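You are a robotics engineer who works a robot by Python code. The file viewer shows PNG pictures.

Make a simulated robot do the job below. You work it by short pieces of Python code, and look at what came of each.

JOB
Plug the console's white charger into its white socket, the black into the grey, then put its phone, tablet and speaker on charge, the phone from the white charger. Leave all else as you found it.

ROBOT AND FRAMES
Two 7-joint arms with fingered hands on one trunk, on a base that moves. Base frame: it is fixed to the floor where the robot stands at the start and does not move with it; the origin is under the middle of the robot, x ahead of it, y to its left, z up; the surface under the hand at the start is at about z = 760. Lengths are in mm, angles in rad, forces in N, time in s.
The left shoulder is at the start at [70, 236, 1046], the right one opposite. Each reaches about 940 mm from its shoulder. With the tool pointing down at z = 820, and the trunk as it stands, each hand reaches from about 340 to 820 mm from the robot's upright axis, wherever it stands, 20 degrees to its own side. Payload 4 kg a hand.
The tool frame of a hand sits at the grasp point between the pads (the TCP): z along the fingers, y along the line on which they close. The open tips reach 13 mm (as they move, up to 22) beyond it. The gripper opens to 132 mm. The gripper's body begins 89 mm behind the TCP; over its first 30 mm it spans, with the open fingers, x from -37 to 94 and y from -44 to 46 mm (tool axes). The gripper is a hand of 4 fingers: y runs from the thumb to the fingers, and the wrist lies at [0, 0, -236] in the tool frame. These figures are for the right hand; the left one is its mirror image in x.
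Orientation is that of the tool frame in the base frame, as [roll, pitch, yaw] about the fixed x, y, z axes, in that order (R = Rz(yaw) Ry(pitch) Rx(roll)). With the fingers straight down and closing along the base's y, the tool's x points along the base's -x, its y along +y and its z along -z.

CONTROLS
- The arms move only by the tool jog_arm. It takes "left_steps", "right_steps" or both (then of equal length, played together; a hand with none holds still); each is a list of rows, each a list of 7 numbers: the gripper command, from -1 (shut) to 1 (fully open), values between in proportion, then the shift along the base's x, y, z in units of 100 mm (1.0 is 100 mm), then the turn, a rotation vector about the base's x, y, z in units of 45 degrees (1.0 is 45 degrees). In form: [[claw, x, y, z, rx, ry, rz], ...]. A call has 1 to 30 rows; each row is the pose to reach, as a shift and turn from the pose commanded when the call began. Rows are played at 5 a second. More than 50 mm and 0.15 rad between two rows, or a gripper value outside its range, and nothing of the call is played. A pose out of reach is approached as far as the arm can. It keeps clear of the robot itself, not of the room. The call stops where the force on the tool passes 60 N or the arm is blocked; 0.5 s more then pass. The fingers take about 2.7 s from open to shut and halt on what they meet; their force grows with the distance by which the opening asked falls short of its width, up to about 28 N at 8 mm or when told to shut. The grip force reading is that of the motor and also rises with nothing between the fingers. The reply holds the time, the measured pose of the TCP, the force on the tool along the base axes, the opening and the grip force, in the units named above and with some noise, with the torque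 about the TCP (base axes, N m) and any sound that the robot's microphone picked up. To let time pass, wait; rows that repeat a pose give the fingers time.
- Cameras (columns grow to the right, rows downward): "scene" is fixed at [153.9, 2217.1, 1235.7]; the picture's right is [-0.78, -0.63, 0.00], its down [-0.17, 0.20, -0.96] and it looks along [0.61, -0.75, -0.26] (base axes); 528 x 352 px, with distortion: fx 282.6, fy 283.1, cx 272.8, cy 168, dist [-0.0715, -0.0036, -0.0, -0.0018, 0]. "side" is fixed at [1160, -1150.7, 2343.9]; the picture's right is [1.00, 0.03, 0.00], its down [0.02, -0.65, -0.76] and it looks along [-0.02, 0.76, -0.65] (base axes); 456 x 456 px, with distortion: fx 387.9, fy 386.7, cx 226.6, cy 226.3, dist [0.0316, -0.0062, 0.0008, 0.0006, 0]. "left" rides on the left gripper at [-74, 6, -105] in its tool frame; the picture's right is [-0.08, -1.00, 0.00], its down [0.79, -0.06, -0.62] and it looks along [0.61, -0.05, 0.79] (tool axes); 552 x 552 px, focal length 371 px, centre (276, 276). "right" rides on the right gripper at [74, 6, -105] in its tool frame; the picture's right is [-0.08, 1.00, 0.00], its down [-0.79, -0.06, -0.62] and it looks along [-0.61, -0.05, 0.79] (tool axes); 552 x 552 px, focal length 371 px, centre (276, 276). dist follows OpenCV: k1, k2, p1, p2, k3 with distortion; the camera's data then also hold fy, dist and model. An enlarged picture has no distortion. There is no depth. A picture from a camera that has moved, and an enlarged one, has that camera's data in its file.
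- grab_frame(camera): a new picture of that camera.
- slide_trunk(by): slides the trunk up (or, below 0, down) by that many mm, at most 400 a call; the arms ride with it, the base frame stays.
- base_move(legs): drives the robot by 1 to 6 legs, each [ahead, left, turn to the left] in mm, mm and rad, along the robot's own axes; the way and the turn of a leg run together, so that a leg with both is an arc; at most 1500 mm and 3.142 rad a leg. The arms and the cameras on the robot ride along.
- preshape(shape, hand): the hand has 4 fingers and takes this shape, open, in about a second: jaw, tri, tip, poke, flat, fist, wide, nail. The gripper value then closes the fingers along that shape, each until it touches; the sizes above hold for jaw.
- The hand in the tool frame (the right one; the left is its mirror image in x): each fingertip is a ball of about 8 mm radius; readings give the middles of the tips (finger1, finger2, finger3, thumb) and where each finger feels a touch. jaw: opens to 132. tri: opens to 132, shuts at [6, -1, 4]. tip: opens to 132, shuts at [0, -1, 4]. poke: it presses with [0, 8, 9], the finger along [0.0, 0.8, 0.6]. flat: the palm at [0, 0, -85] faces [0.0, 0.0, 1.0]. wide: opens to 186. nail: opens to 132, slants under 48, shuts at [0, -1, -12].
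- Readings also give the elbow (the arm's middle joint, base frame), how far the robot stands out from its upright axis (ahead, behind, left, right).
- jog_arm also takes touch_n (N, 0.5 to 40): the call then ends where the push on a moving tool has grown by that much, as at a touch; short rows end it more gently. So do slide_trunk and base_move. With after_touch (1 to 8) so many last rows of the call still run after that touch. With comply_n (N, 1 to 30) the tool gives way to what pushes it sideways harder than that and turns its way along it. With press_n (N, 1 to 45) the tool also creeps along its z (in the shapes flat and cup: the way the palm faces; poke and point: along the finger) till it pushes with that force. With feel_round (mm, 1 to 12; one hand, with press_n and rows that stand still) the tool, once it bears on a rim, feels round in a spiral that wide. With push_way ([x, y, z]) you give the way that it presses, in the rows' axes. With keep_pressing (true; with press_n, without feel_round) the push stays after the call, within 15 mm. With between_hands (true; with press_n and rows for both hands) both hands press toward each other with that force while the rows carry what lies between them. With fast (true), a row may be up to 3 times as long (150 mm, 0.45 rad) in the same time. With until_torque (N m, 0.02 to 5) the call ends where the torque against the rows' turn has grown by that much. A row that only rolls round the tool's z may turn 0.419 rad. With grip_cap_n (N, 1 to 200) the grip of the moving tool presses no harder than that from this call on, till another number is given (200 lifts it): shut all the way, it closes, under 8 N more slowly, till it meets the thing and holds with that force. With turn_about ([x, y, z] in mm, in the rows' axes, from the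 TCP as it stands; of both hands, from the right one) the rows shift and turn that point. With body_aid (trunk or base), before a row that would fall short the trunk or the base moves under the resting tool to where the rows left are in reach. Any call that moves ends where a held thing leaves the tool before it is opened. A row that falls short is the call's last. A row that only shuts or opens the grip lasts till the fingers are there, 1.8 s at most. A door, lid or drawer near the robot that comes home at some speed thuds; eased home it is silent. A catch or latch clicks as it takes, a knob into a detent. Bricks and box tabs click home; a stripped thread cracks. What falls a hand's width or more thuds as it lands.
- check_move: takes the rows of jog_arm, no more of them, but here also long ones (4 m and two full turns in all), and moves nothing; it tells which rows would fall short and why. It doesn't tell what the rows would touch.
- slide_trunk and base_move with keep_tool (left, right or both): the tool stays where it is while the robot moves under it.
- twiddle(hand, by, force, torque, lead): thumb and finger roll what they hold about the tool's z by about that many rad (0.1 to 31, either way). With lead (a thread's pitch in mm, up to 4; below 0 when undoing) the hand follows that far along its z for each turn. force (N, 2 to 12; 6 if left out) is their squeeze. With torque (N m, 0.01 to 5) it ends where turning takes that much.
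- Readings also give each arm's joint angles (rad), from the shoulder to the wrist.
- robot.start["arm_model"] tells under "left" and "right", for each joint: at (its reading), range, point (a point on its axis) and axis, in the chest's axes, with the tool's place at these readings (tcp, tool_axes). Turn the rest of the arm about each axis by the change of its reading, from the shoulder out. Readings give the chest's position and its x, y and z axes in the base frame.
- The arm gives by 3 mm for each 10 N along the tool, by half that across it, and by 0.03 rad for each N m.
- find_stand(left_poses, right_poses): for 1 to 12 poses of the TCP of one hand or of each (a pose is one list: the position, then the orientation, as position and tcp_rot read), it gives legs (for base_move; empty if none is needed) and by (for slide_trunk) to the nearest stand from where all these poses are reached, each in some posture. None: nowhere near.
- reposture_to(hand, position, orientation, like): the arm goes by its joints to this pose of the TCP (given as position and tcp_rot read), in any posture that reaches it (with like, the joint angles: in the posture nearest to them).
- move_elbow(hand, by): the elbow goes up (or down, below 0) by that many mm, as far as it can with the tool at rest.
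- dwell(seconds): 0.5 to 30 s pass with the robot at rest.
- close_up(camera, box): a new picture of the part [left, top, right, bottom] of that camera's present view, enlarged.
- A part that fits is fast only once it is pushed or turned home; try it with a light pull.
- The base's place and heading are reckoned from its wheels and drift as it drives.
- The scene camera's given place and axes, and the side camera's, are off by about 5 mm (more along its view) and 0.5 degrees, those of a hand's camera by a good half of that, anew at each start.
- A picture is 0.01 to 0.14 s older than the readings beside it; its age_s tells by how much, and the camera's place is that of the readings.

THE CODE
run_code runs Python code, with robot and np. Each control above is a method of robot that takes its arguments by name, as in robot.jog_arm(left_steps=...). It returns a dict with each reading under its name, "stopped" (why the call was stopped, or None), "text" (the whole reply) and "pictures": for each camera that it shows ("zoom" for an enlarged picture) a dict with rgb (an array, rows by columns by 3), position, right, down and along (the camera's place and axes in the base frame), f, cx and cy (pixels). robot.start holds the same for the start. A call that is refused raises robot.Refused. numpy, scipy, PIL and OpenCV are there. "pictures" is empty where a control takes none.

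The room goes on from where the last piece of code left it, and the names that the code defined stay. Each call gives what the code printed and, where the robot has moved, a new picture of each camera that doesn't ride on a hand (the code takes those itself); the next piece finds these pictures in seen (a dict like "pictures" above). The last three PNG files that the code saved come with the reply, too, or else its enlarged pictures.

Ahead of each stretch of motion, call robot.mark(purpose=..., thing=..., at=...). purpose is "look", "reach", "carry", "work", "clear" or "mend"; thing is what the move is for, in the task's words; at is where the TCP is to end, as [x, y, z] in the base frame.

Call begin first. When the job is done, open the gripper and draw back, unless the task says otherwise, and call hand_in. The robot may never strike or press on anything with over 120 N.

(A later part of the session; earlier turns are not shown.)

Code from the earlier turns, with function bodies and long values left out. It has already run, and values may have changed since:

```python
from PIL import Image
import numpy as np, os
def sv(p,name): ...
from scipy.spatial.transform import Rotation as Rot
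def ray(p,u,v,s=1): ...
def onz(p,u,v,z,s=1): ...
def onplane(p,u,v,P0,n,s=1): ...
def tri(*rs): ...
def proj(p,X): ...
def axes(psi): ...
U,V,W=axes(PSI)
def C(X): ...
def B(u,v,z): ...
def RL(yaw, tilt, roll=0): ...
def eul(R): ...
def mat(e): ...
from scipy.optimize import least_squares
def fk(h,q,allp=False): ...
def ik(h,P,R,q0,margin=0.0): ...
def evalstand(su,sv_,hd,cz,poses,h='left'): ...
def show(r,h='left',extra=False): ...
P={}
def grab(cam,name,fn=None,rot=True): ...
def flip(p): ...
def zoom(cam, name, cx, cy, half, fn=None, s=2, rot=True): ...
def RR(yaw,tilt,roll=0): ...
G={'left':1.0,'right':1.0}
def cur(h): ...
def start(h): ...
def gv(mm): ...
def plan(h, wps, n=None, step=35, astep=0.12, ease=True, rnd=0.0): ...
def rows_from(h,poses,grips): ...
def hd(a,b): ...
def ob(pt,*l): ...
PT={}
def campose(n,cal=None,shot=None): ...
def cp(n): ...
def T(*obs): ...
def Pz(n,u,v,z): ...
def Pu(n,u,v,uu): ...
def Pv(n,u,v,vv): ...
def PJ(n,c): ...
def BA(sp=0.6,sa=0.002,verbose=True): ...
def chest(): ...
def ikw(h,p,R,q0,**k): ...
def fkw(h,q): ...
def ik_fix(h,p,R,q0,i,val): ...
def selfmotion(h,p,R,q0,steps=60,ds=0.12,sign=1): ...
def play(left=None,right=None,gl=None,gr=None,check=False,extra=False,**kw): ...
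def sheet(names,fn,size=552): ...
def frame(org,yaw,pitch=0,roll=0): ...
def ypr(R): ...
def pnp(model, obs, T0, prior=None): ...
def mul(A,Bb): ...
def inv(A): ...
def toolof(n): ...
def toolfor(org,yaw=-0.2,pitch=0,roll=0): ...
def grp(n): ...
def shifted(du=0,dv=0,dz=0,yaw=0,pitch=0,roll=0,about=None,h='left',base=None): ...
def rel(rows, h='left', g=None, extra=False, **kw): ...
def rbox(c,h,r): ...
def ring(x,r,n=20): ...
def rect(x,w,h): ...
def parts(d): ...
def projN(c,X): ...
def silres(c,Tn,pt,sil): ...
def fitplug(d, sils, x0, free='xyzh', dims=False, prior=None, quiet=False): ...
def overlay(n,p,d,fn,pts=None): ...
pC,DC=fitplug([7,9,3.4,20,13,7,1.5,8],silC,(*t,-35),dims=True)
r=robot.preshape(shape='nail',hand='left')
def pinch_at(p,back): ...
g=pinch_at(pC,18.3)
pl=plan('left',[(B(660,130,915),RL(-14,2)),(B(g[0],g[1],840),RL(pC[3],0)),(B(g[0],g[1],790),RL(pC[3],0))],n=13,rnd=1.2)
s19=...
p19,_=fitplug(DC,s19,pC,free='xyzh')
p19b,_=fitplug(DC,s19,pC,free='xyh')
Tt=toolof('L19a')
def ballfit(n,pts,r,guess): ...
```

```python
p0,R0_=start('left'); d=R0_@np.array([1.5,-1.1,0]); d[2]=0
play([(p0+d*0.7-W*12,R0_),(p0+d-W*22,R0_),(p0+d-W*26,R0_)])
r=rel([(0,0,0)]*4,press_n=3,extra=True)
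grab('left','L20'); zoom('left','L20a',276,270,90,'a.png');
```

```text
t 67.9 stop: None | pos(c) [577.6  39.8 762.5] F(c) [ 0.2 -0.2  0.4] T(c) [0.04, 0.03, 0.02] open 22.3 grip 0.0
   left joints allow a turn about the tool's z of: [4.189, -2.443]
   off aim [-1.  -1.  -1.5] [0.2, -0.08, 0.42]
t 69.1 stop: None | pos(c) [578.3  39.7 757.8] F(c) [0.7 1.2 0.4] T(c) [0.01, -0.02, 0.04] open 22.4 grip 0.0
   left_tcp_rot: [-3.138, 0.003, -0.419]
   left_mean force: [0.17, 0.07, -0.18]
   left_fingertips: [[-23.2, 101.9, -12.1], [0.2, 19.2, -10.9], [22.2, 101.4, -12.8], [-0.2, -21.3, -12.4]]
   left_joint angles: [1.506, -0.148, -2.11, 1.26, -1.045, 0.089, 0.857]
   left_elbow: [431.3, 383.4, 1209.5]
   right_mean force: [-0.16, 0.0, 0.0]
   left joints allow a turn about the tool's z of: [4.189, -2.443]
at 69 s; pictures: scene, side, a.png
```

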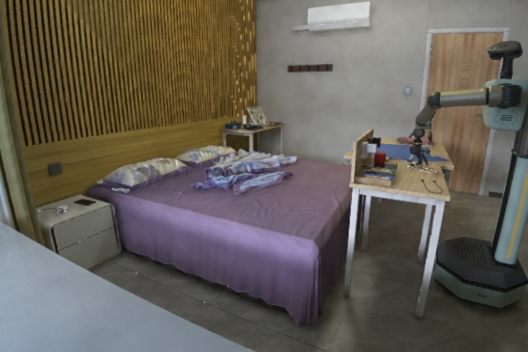

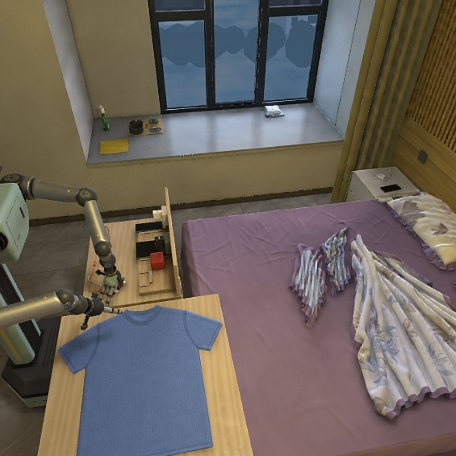

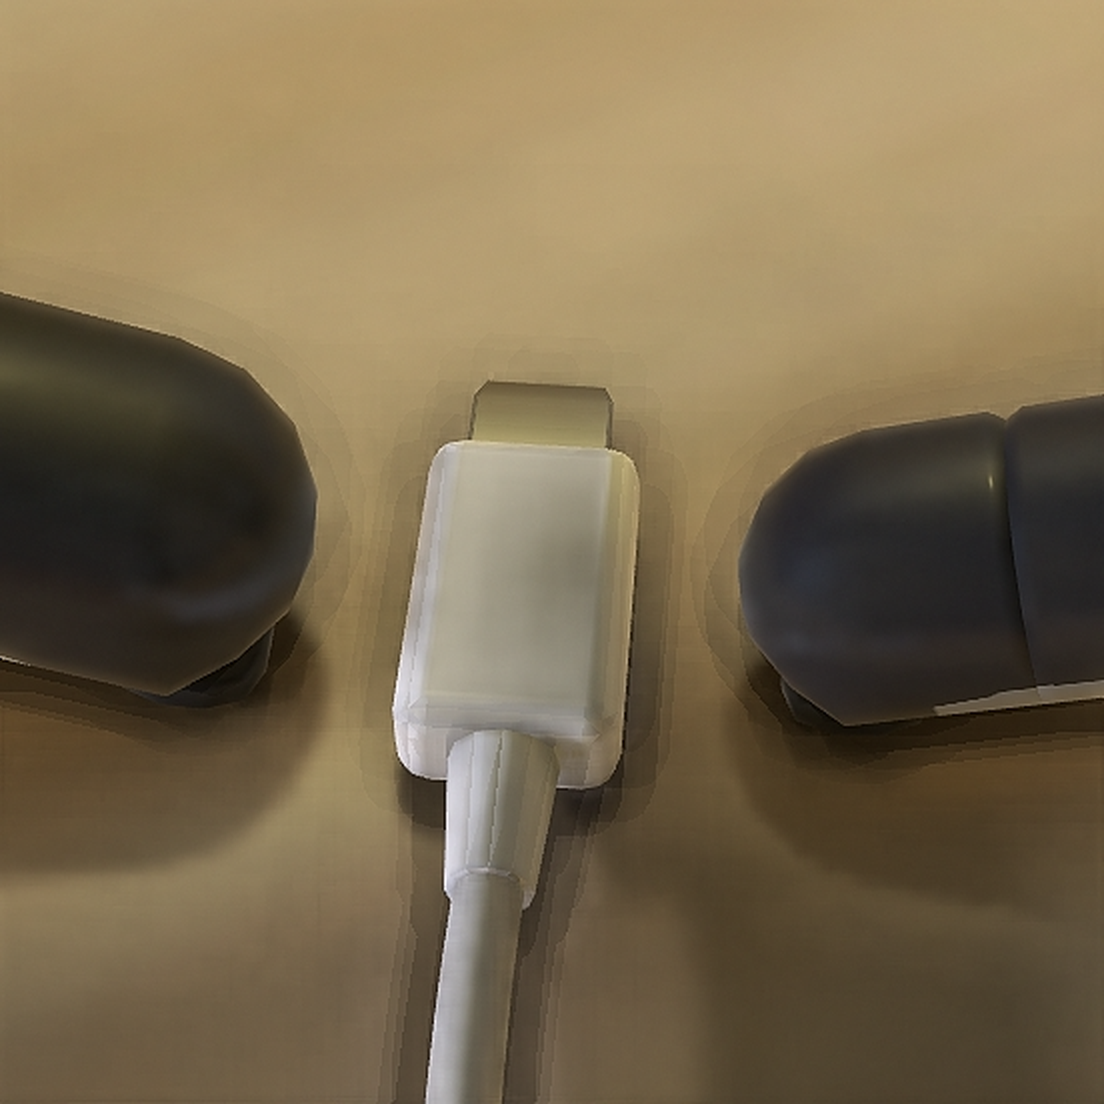

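```python
r=rel([(0,0,0)]*4,press_n=3,extra=True)
if r['left_force'][2]>1.2 or r.get('left_mean force',[0,0,0])[2]>1.2:
    r=rel([(0,0,0)]*2,g=-1,press_n=3,grip_cap_n=5,extra=True)
grab('left','L21'); zoom('left','L21a',276,270,90,'a.png');
```

```text
t 70.1 stop: None | pos(c) [577.3  40.  757.2] F(c) [0.9 0.8 4.8] T(c) [0.08, -0.03, 0.03] open 23.1 grip 0.1
   left_tcp_rot: [-3.138, 0.001, -0.419]
   left_mean force: [0.17, 0.53, 1.67]
   left_fingertips: [[-23.2, 101.9, -12.1], [0.2, 19.2, -10.9], [22.2, 101.4, -12.8], [-0.5, -20.3, -12.7]]
   left_touch: [-, [-0.7, 16.5, -3.4], -, [0.6, -20.8, -2.4]]
   left_joint angles: [1.501, -0.15, -2.112, 1.257, -1.044, 0.086, 0.855]
   left_elbow: [430.2, 383.7, 1209.9]
   right_mean force: [-0.17, -0.21, -0.08]
   left joints allow a turn about the tool's z of: [4.189, -2.443]
t 71.0 stop: None | pos(c) [578.7  39.7 756.8] F(c) [0.2 0.5 3.9] T(c) [0.0, -0.07, -0.01] open 11.3 grip 2.5
   left_tcp_rot: [-3.138, 0.001, -0.419]
   left_mean force: [0.48, 0.44, 2.77]
   left_fingertips: [[-23.2, 101.9, -12.1], [0.2, 12.7, -11.3], [22.2, 101.4, -12.8], [-0.3, -14.9, -11.8]]
   left_touch: [-, [0.1, 9.0, -6.8], -, [-0.5, -11.8, -5.7]]
   left_joint angles: [1.501, -0.15, -2.112, 1.255, -1.044, 0.087, 0.853]
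   left_elbow: [430.2, 383.7, 1209.9]
   right_mean force: [-0.01, 0.1, 0.22]
   left joints allow a turn about the tool's z of: [4.189, -2.443]
at 71 s; pictures: scene, side, a.png
```

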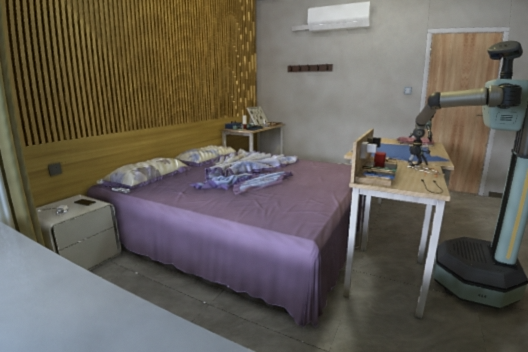

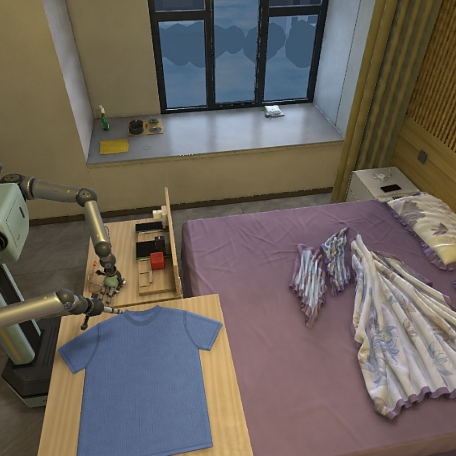

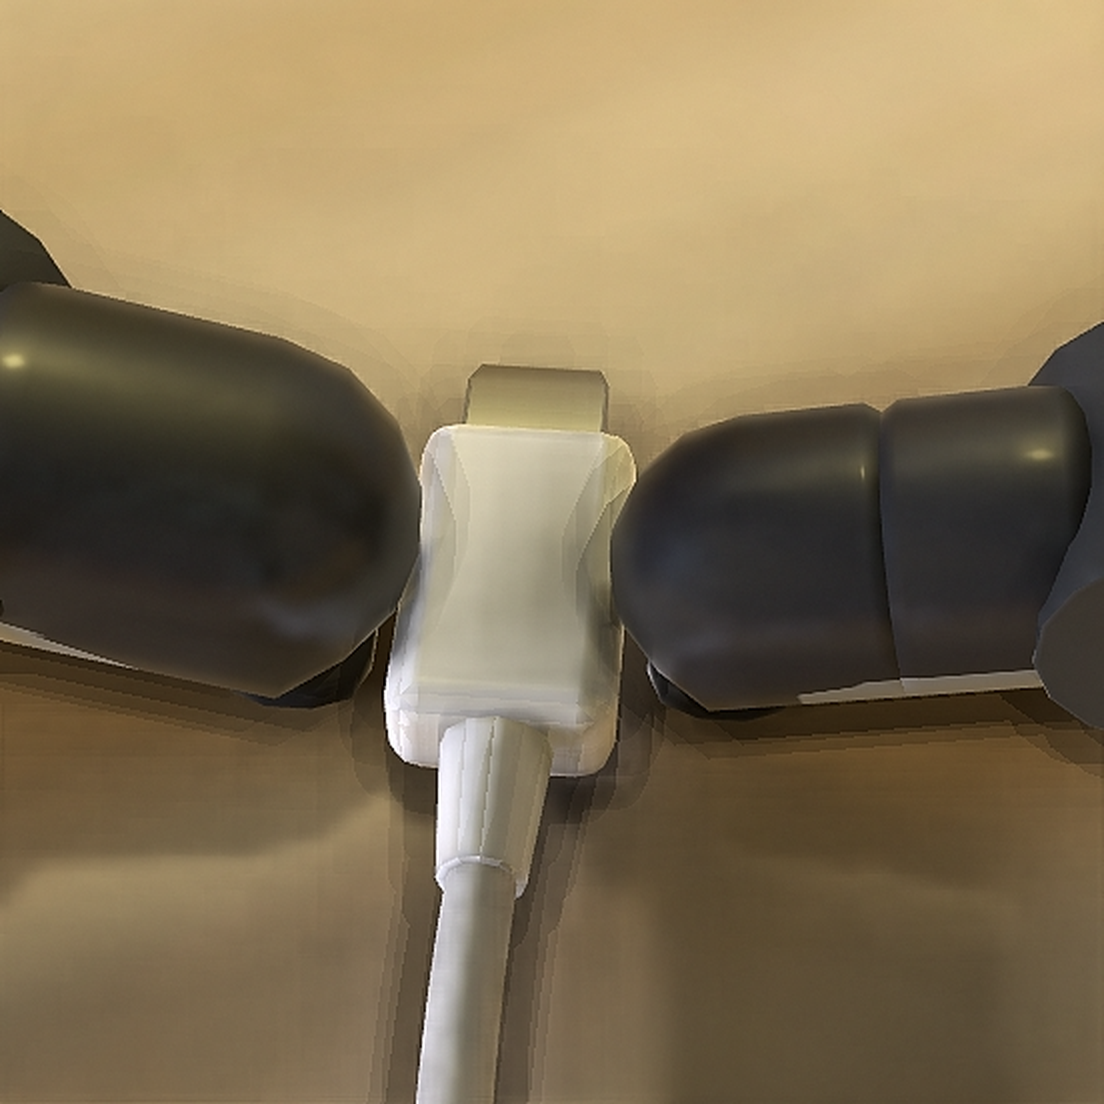

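```python
r=rel([(0,0,0)]*2,g=-1,grip_cap_n=18,extra=True)
grab('left','L22'); zoom('left','L22a',276,270,90,'a.png')
robot.mark(purpose='carry',thing='white cable, USB-C plug to the phone',at=B(660,497,790).tolist())
r=rel([(0,0,5),(0,0,13),(0,0,21),(0,0,29)],extra=True)
grab('left','L23'); zoom('left','L23a',276,270,90,'b.png'); zoom('right','R3n',175,355,60,'c.png');
```

```text
t 71.9 stop: None | pos(c) [576.7  39.  758.1] F(c) [-1.  -0.9  3.9] T(c) [-0.31, 0.22, -0.01] open 6.7 grip 17.8
   left_tcp_rot: [3.133, -0.001, -0.42]
   left_mean force: [-0.33, -0.87, 3.12]
   left_fingertips: [[-23.0, 98.3, -8.3], [-0.6, 10.3, -10.6], [23.1, 97.8, -8.0], [-0.3, -14.1, -12.6]]
   left_touch: [[-23.7, 99.0, -2.5], [-0.1, 4.9, -7.5], [21.7, 97.2, -2.1], [-0.1, -7.0, -7.9]]
   left_joint angles: [1.501, -0.145, -2.108, 1.258, -1.037, 0.093, 0.848]
   left_elbow: [431.1, 382.8, 1211.6]
   right_mean force: [0.17, 0.03, -0.13]
   left joints allow a turn about the tool's z of: [4.189, -2.443]
t 73.2 stop: None | pos(c) [576.1  40.9 784.6] F(c) [-0.3 -0.7 -0.8] T(c) [0.03, 0.0, -0.03] open 6.6 grip 18.2
   left_tcp_rot: [-3.138, 0.0, -0.419]
   left_fingertips: [[-23.5, 78.5, 3.1], [-0.6, 10.3, -10.6], [23.0, 79.5, 3.1], [-0.3, -14.1, -12.6]]
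   left_touch: [-, [-0.4, 3.8, -7.2], -, [0.1, -7.4, -7.8]]
   left_joint angles: [1.552, -0.124, -2.07, 1.318, -1.082, 0.096, 0.878]
   left_elbow: [434.1, 391.7, 1228.8]
   left joints allow a turn about the tool's z of: [4.189, -2.269]
at 73 s; pictures: scene, side, a.png, b.png, c.png
```

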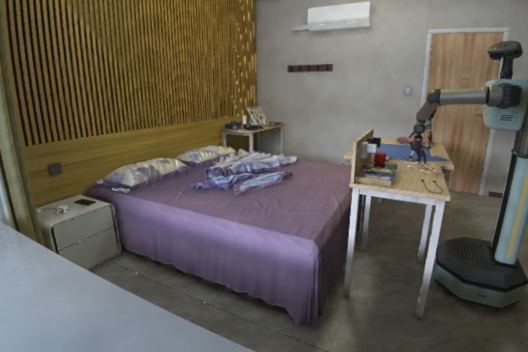

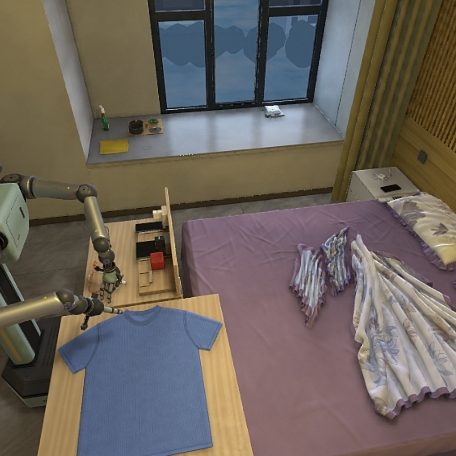

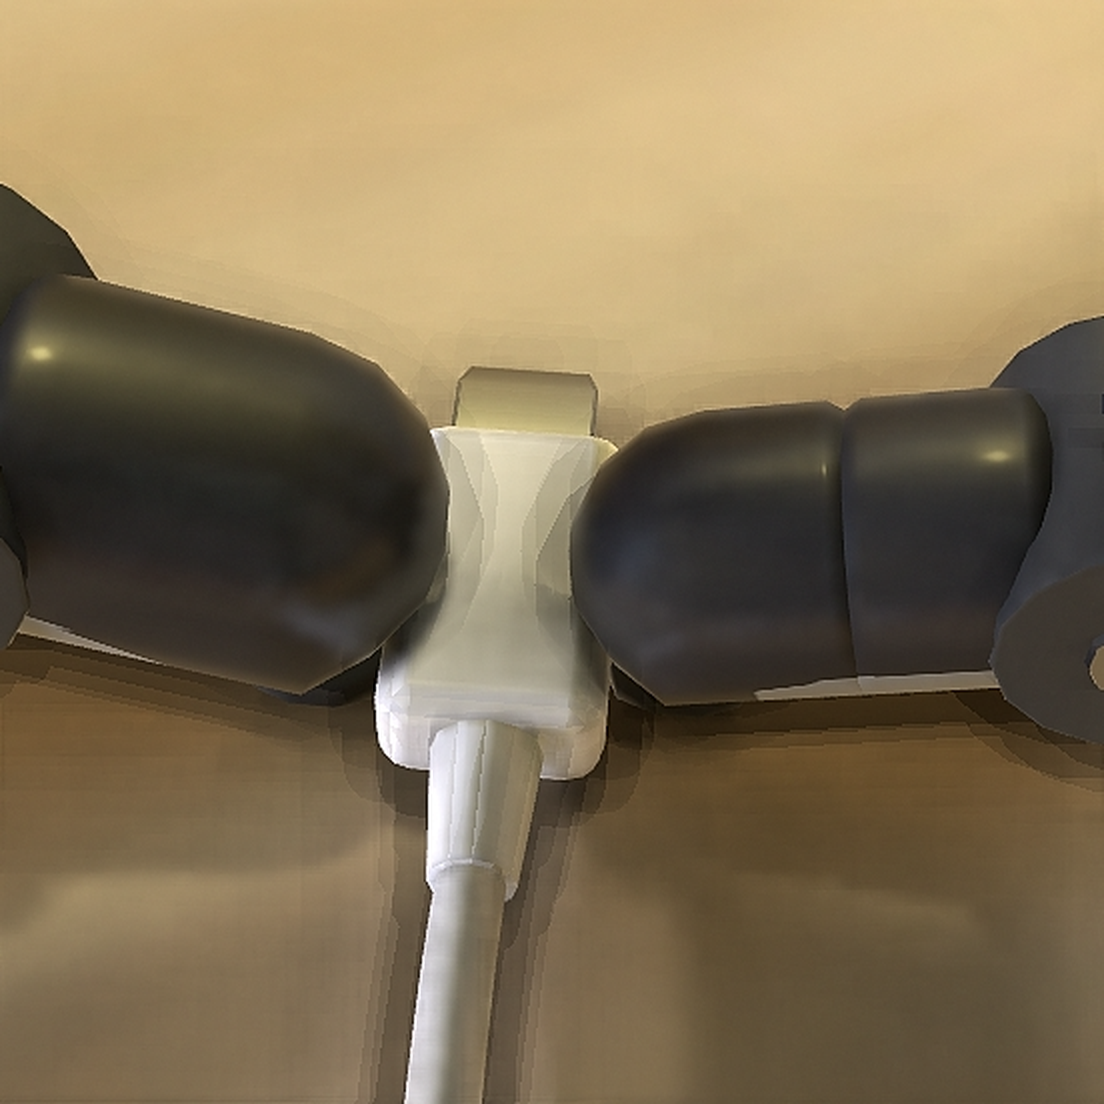

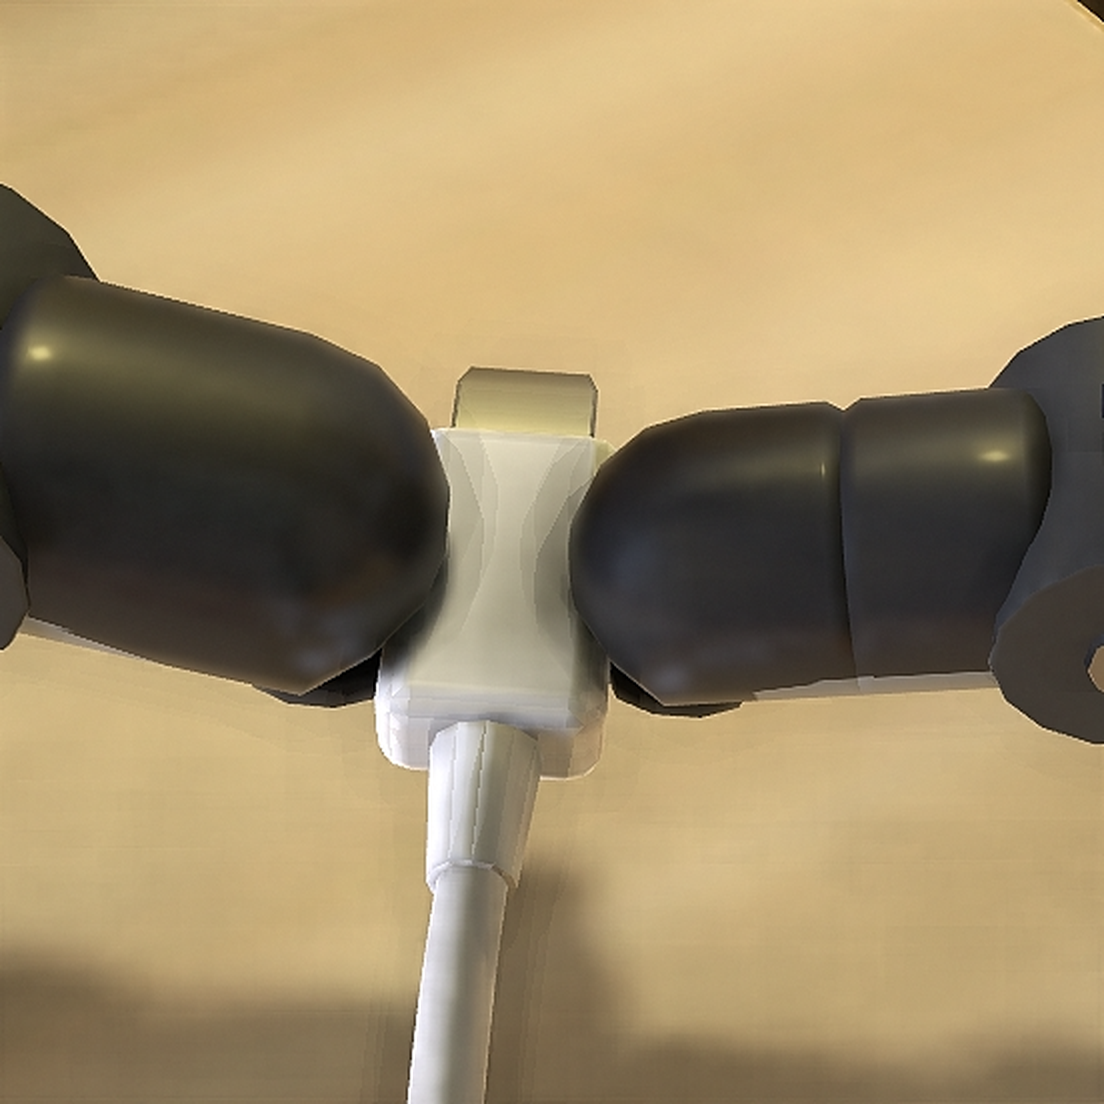

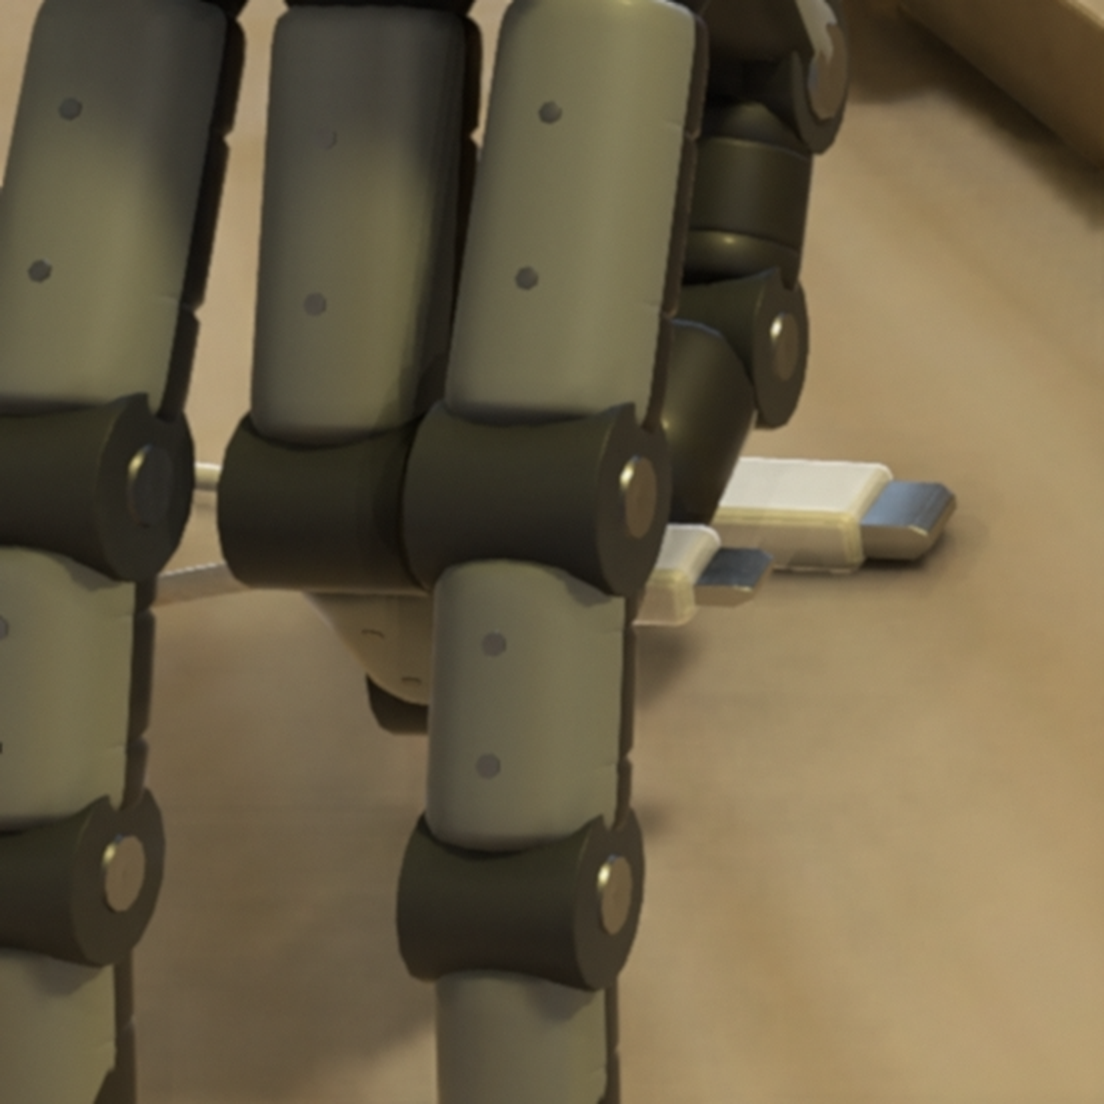

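```python
Image.fromarray(P['L2e']['rgb']).save('a.png'); zoom('right','R3o',190,262,46,'b.png')
s23={'L23a':{'b':[(377,690),(378,740),(400,766),(565,779),(600,758),(606,715),(445,429),(595,437)],'m':[(473,367),(530,370),(589,374),(457,385),(454,420),(598,395),(597,430)],'r':[(430,745),(427,875),(541,745),(518,880)]}}
s22={'L22a':s23['L23a']}
p22,_=fitplug(DC,s22,(592.3,28.3,765.4,-37.2),free='xyzhpr',prior=[5,5,1,5,2,2])
INH=mul(inv(toolof('L22a')),frame(p22[:3],*p22[3:])); print(INH[0],Rot.from_matrix(INH[1]).as_euler('xyz',degrees=True))
ob('railL',('L13a',990,168)); ob('tscrFR',('L13a',360,90)); ob('trailFR',('L13a',484,106),('R1h',1040,518),('L12c',18,948))
BA(verbose=False); print(PT['trailFR'],PT['railL'],PT['tport'],PT['tscrFR'])
for zz in (788,789,790): print(zz,Pz('L13a',700,194,zz),Pz('L12c',400,1060,zz),Pz('R1g',500,793,zz))
print(Pz('L13a',800,350,761.8))
```

```text
fit rms 0.93 pose [590.76, 27.94, 764.62, -36.78, -1.48, -0.19] sd [0.3, 0.2, 0.36, 0.13, 0.52, 0.79] 
[17.6 -0.7 -7.7] [-179.8   -1.4    0. ]
[703.  213.9 796.2] [702.7 129.  796.2] [682.2 295.9 797. ] [687.  231.2 803.5]
788 [697.3 175.7 788. ] [696.7 169.2 788. ] [697.   88.9 788. ]
789 [695.3 175.7 789. ] [695.6 169.3 789. ] [696.   89.1 789. ]
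790 [693.2 175.7 790. ] [694.5 169.3 790. ] [694.9  89.3 790. ]
[695.1 154.1 761.8]
at 73 s; pictures: a.png, b.png
```

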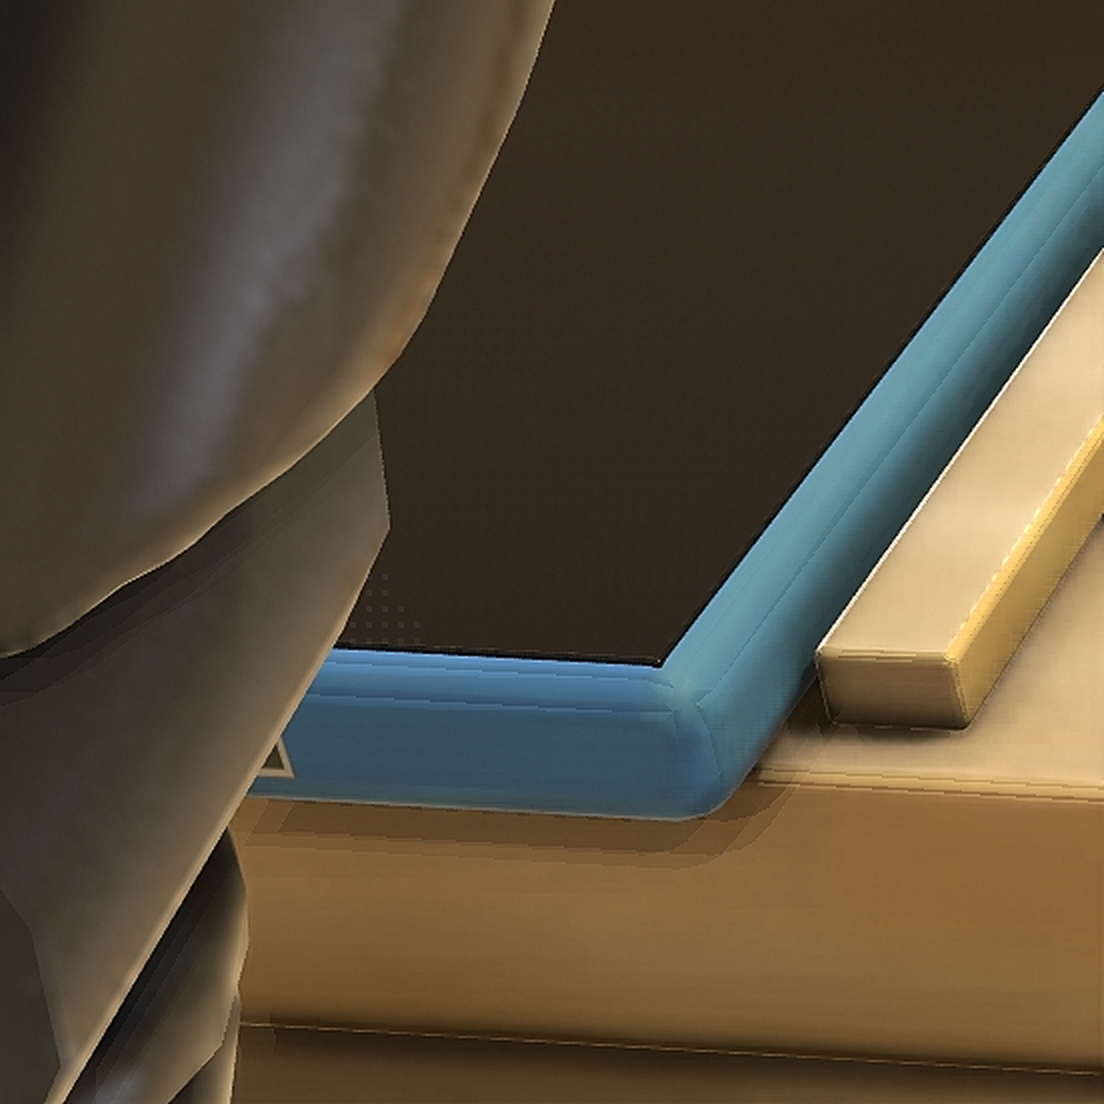

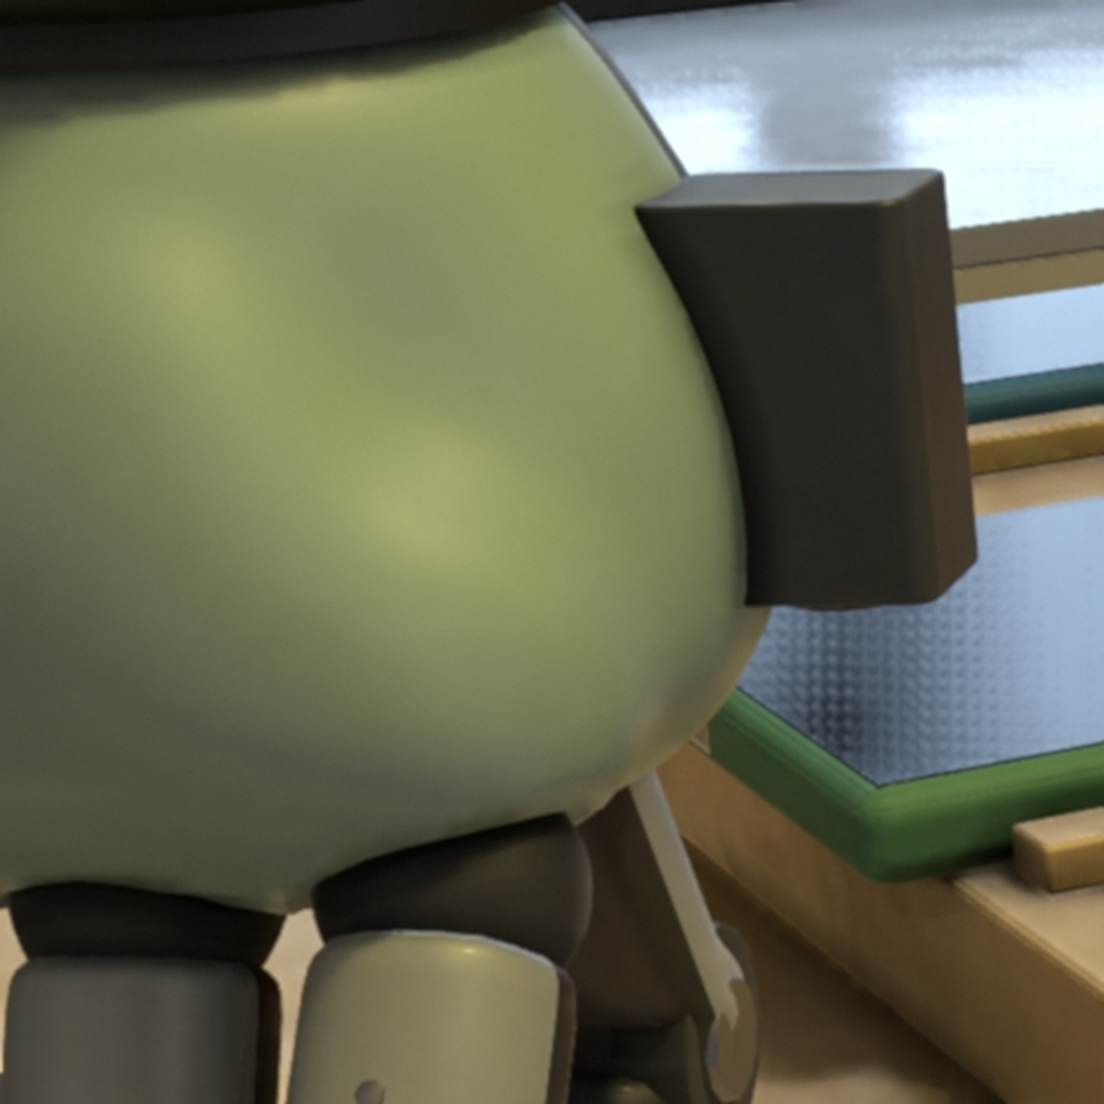

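```python
pp=Pu('L2e',294,777,682.3)+[0,5.4,2.6]; print('phone port',pp,Pu('R2a',999,93,682.3))
tg=toolfor((660,pp[1],pp[2]+1.5))
pl=plan('left',[toolfor((630,30,850),-25),toolfor((660,80,890),-10),toolfor((655,330,850),0),toolfor((655,470,815),0),tg],rnd=1.2,step=32)
print(len(pl)); play(pl,grip_cap_n=8,extra=True)
grab('left','L24','a.png'); zoom('left','L24a',276,240,100,'b.png'); zoom('side','S1',115,255,50,'c.png');
```

```text
phone port [682.3 494.8 796.9] [682.3 489.  798.1]
20
t 78.1 stop: None | pos(c) [644.1 494.4 791.1] F(c) [ 0.2  0.9 -0.4] T(c) [0.0, 0.01, 0.01] open 5.5 grip 7.9
   left_tcp_rot: [3.141, -0.023, 0.216]
   left_fingertips: [[-23.4, 78.4, 4.1], [-0.6, 10.3, -10.6], [22.7, 77.4, 2.8], [-0.4, -14.0, -12.3]]
   left_touch: [-, [0.1, 4.5, -5.5], -, [0.3, -7.4, -3.7]]
   left_joint angles: [1.642, 0.897, -2.162, 1.546, -1.016, 0.038, 0.693]
   left_elbow: [274.6, 692.6, 1246.3]
   left joints allow a turn about the tool's z of: [3.84, -2.443]
   off aim [1.6 0.3 0.8] [0.13, 0.12, -0.17]
at 78 s; pictures: scene, side, a.png, b.png, c.png
```

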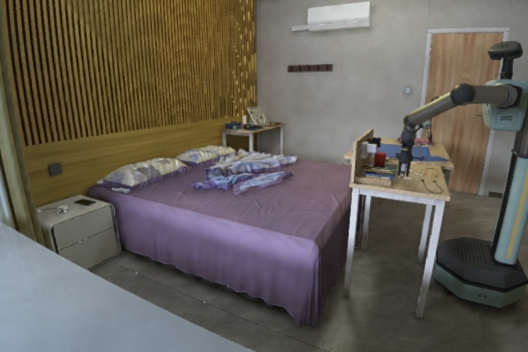

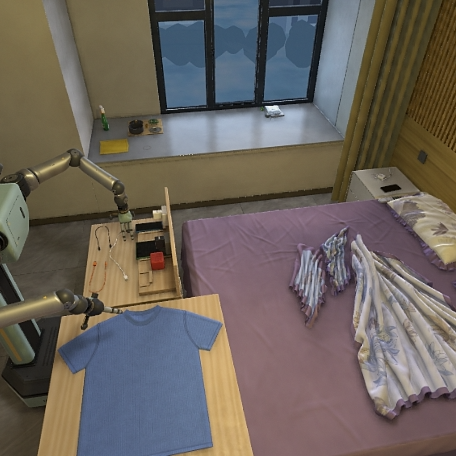

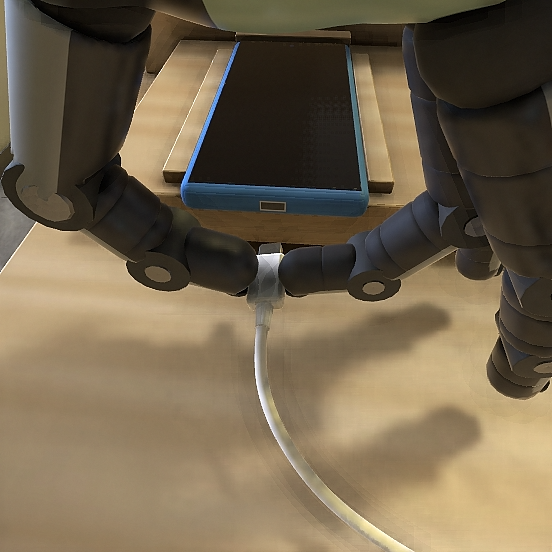

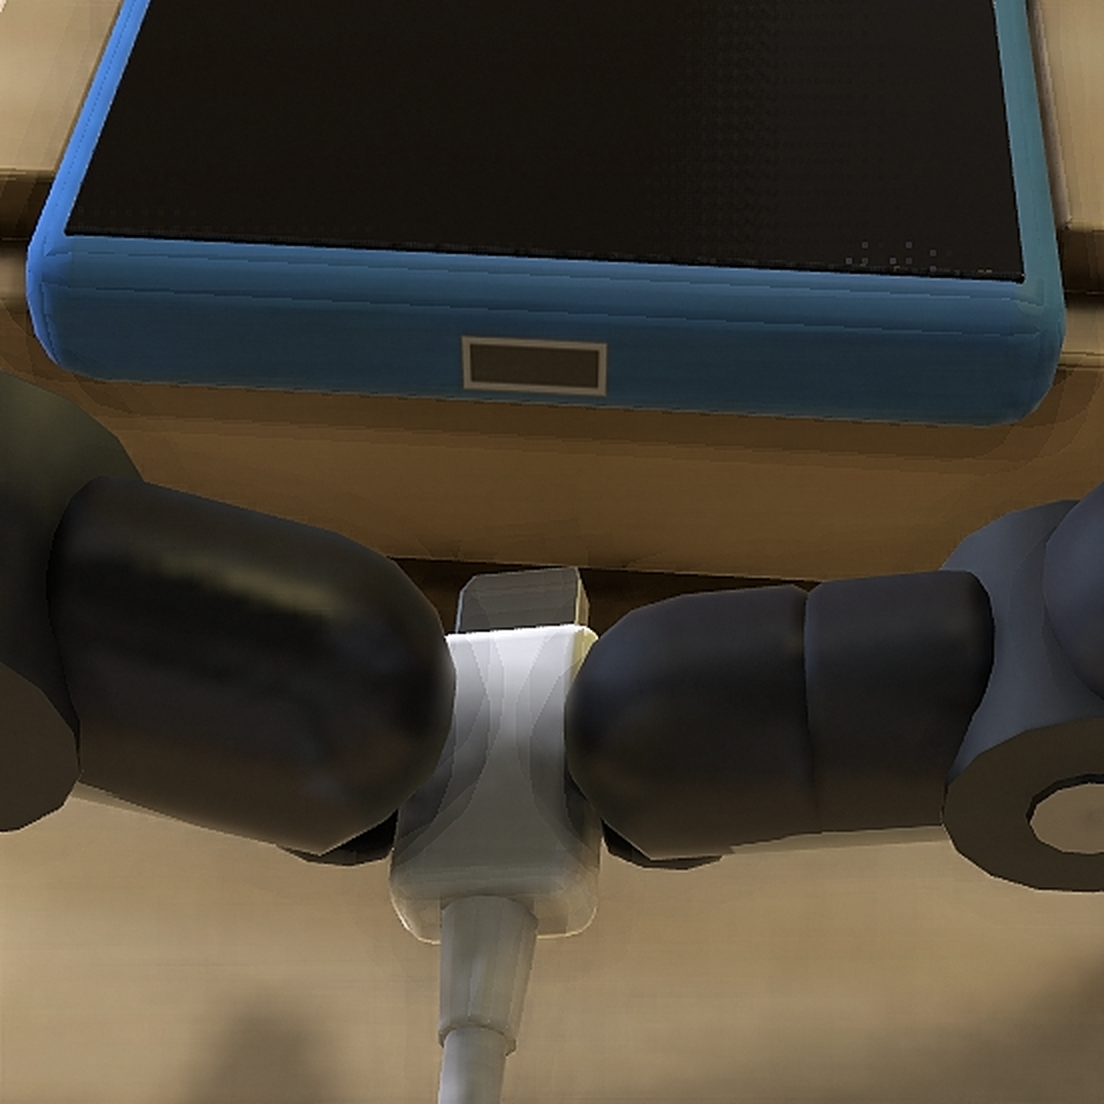

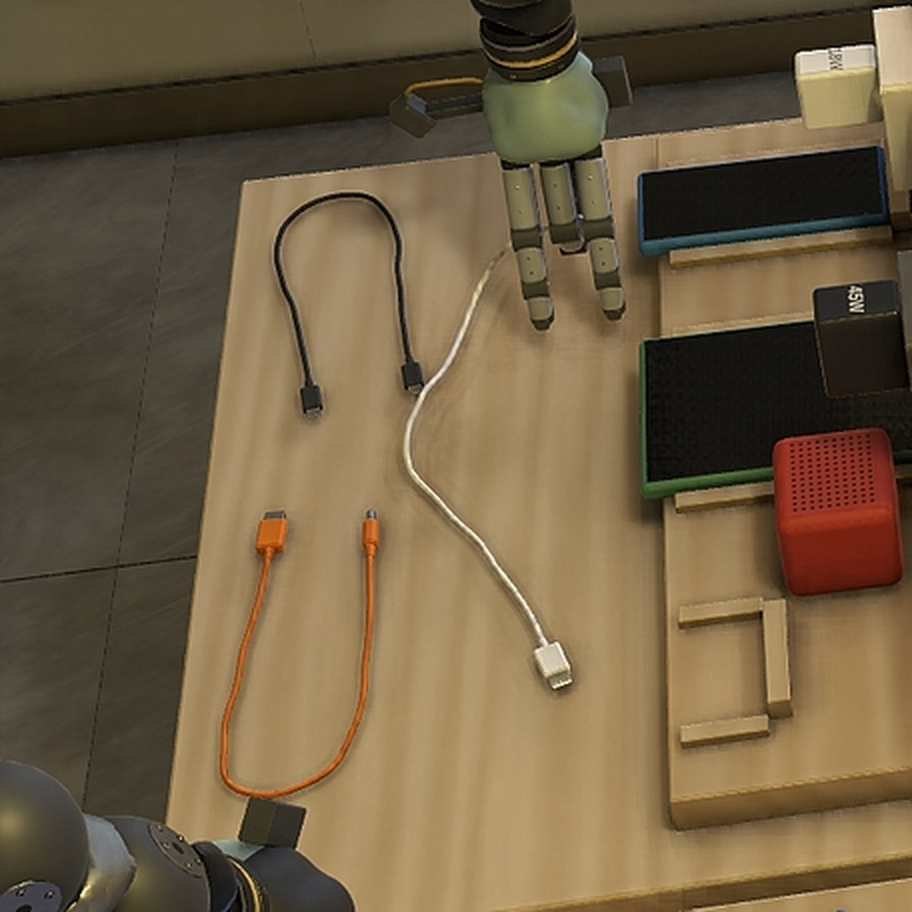

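```python
s24={'L24a':{'b':[(391,870),(393,900),(410,932),(430,942),(570,935),(593,915),(600,870),(460,633),(520,629),(580,625),(596,633),(398,830)],'m':[(472,577),(520,572),(566,567),(580,570),(459,592),(456,628),(587,597),(588,620)],'r':[(441,910),(438,1030),(538,920),(516,1048)]}}
Tn=mul(toolof('L24a'),INH); x0=list(C(Tn[0]))+ypr(Tn[1]); print(np.round(x0,1))
p24,_=fitplug(DC,s24,x0,free='xyzhpr',prior=[3,3,2,8,8,20])
overlay('L24a',p24,DC,'a.png')
ob('pport',('L24a',534.5,365.5),('R2a',999,93)); ob('pscrFR',('L24a',1025,281),('L2e',662,666))
BA(verbose=False); print(PT['pport'],PT['pscrFR'],Pu('L24a',534.5,365.5,682.3))
zoom('right','R3p',165,262,46,'b.png'); zoom('scene','S2',403,170,26,'c.png');
```

```text
[661.1 494.4 799.3  -0.4  -0.2   0.3]
fit rms 1.06 pose [661.71, 494.92, 797.67, -0.5, 2.19, -11.09] sd [0.37, 0.06, 0.35, 0.24, 0.65, 1.11] 
[684.  496.2 796.7] [689.8 460.6 802. ] [682.3 496.1 798.2]
at 78 s; pictures: a.png, b.png, c.png
```

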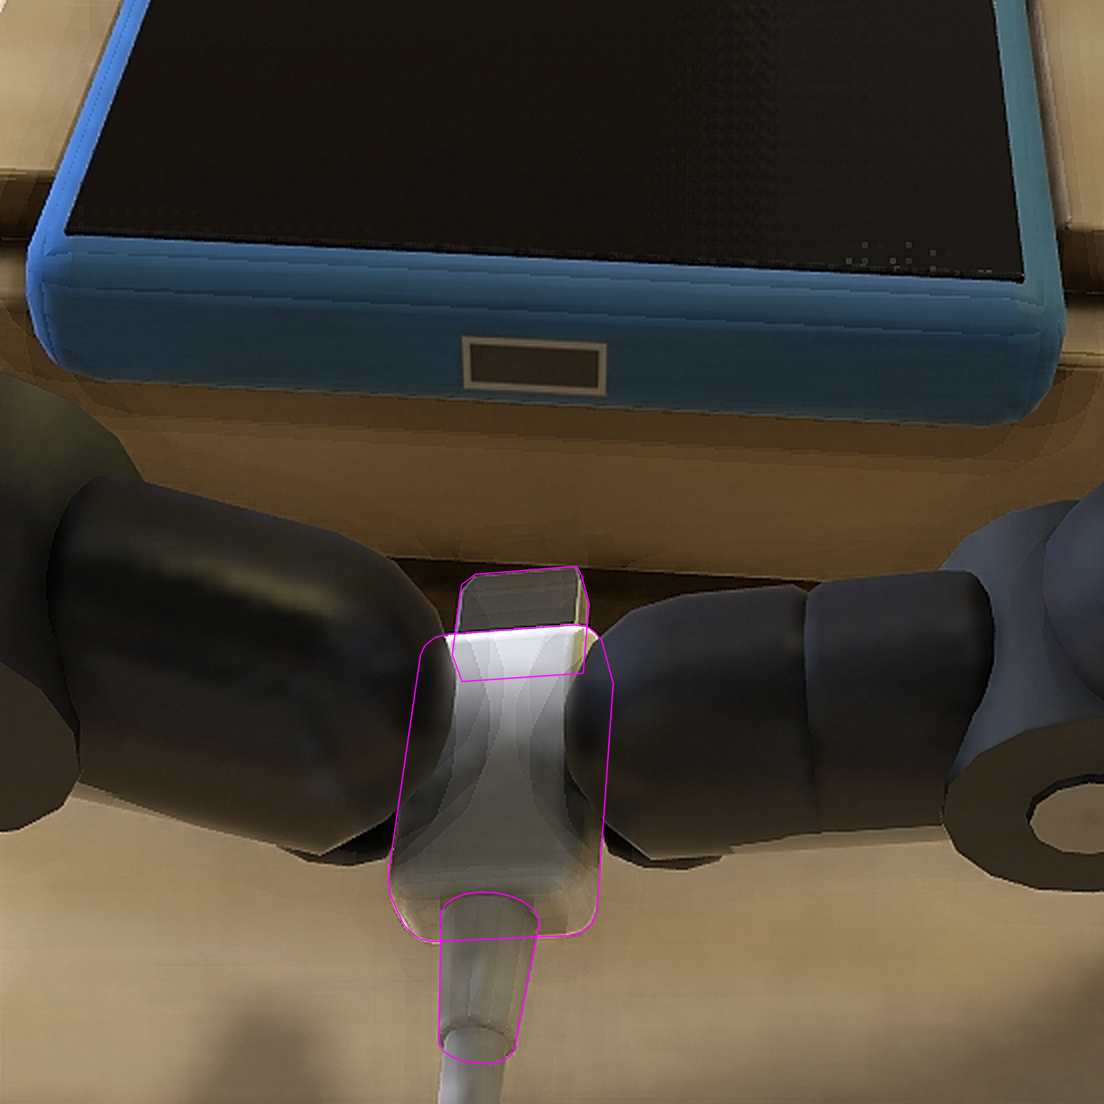

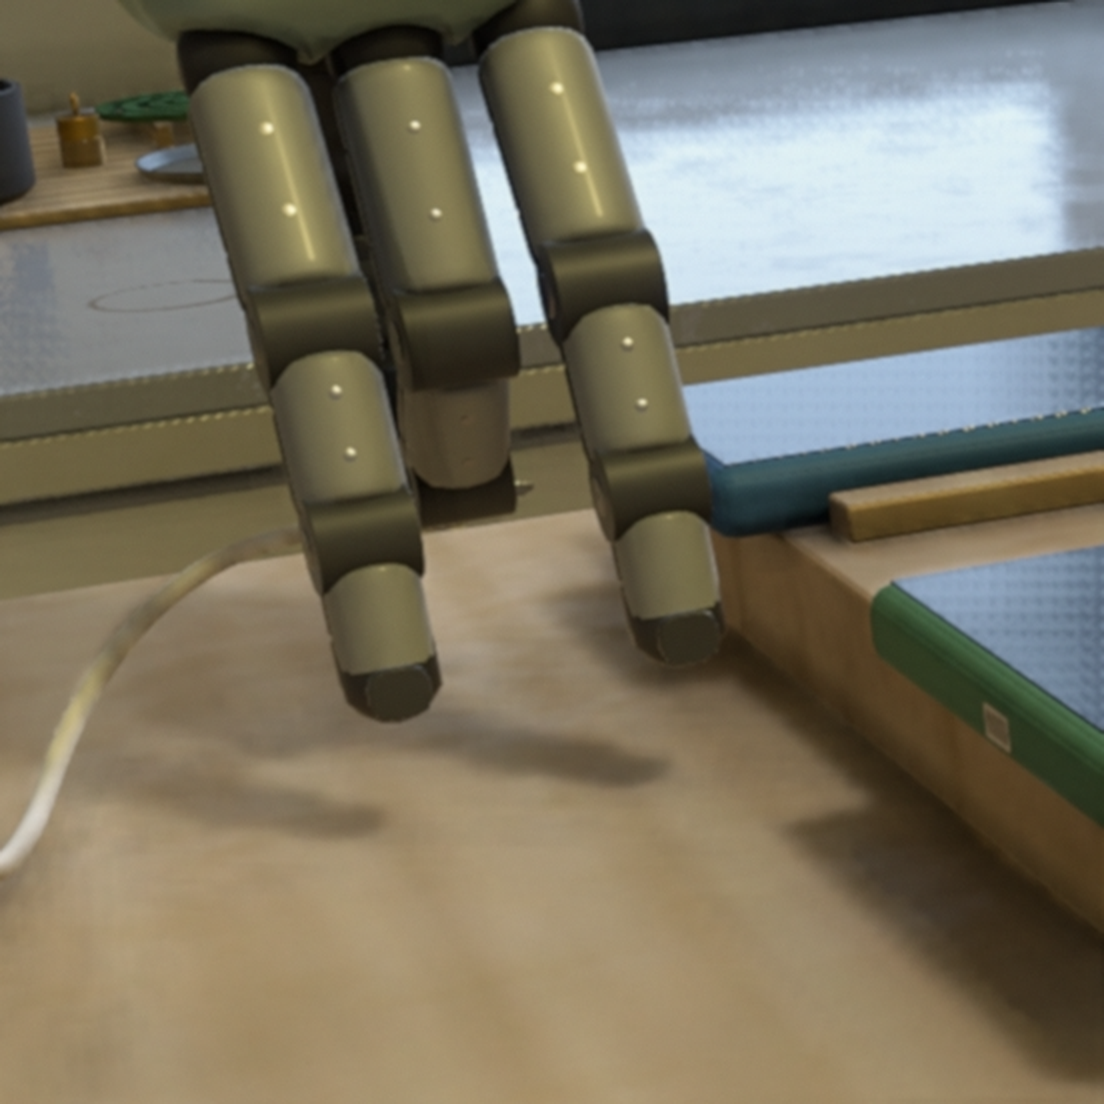

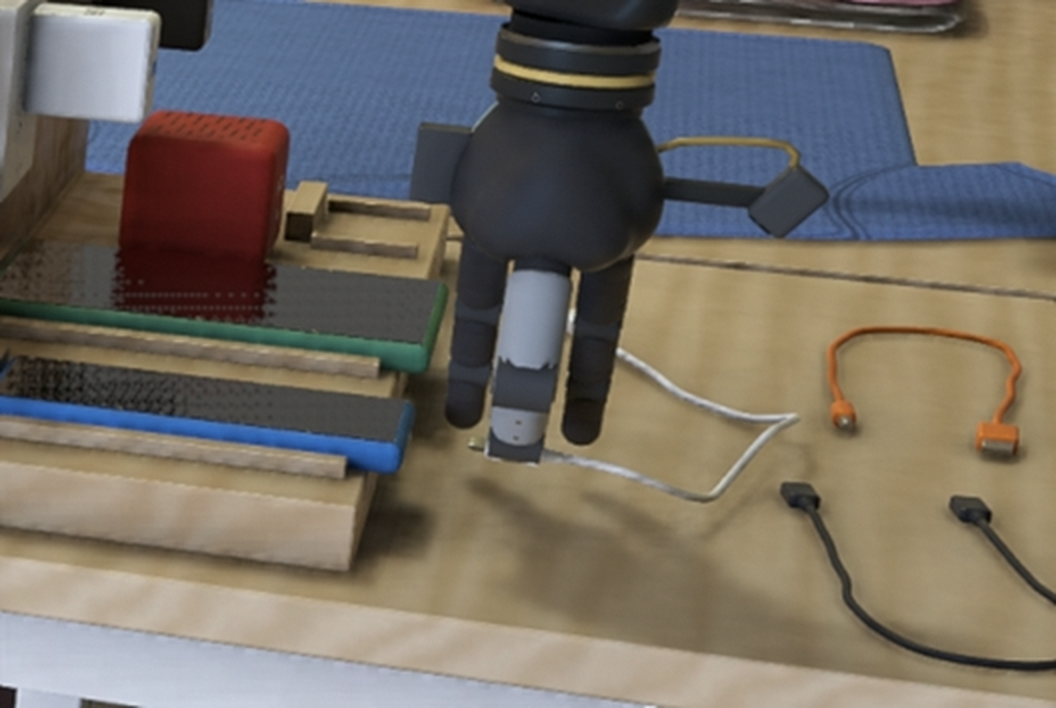

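```python
INH=mul(inv(toolof('L24a')),frame(p24[:3],*p24[3:]))
def corr(pnow,ptgt,s=1.0,base=None):
    # commanded pose that takes the plug from its measured pose to the wanted one
    A=frame(pnow[:3],*pnow[3:6]); pm=np.array(pnow[:6],float)*(1-s)+np.array(ptgt,float)*s; Bf=frame(pm[:3],*pm[3:6])
    return mul(mul(Bf,inv(A)),start('left') if base is None else base)
def idle(Tl):
    return [C(Tl[0]+Tl[1]@np.array(x)) for x in ([23,78,3.5],[-23,78,3.5])]
tgt=(676,496.2,797.5,-6,0,-2)
robot.mark(purpose='work',thing='white cable into the phone',at=B(672,498,790).tolist())
rows=[corr(p24,tgt,s) for s in(0.25,0.55,0.85,1)]; print(idle(rows[-1]))
play(rows,grip_cap_n=16,extra=True)
grab('left','L25','a.png'); zoom('left','L25a',276,250,80,'b.png'); zoom('right','R3q',175,268,46,'c.png');
```

```text
[array([671.5, 419.9, 774.9]), array([625.7, 424.7, 775.5])]
t 79.3 stop: None | pos(c) [657.7 498.6 790.9] F(c) [ 0.8 -0.3 -0.5] T(c) [0.03, -0.02, 0.01] open 3.5 grip 15.7
   left_tcp_rot: [-2.982, 0.013, 0.115]
   left_fingertips: [[-23.0, 78.0, 3.2], [0.0, 8.5, -14.0], [22.7, 77.4, 2.8], [-0.3, -15.2, -10.2]]
   left_touch: [-, [-0.2, 2.3, -6.1], -, [-0.1, -9.9, -2.7]]
   left_joint angles: [1.648, 0.756, -2.199, 1.471, -1.107, -0.01, 0.661]
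   left_elbow: [313.9, 664.6, 1252.9]
   left joints allow a turn about the tool's z of: [3.665, -2.443]
   off aim [1.  0.2 0.1] [0.21, 0.01, -0.16]
at 80 s; pictures: scene, side, a.png, b.png, c.png
```

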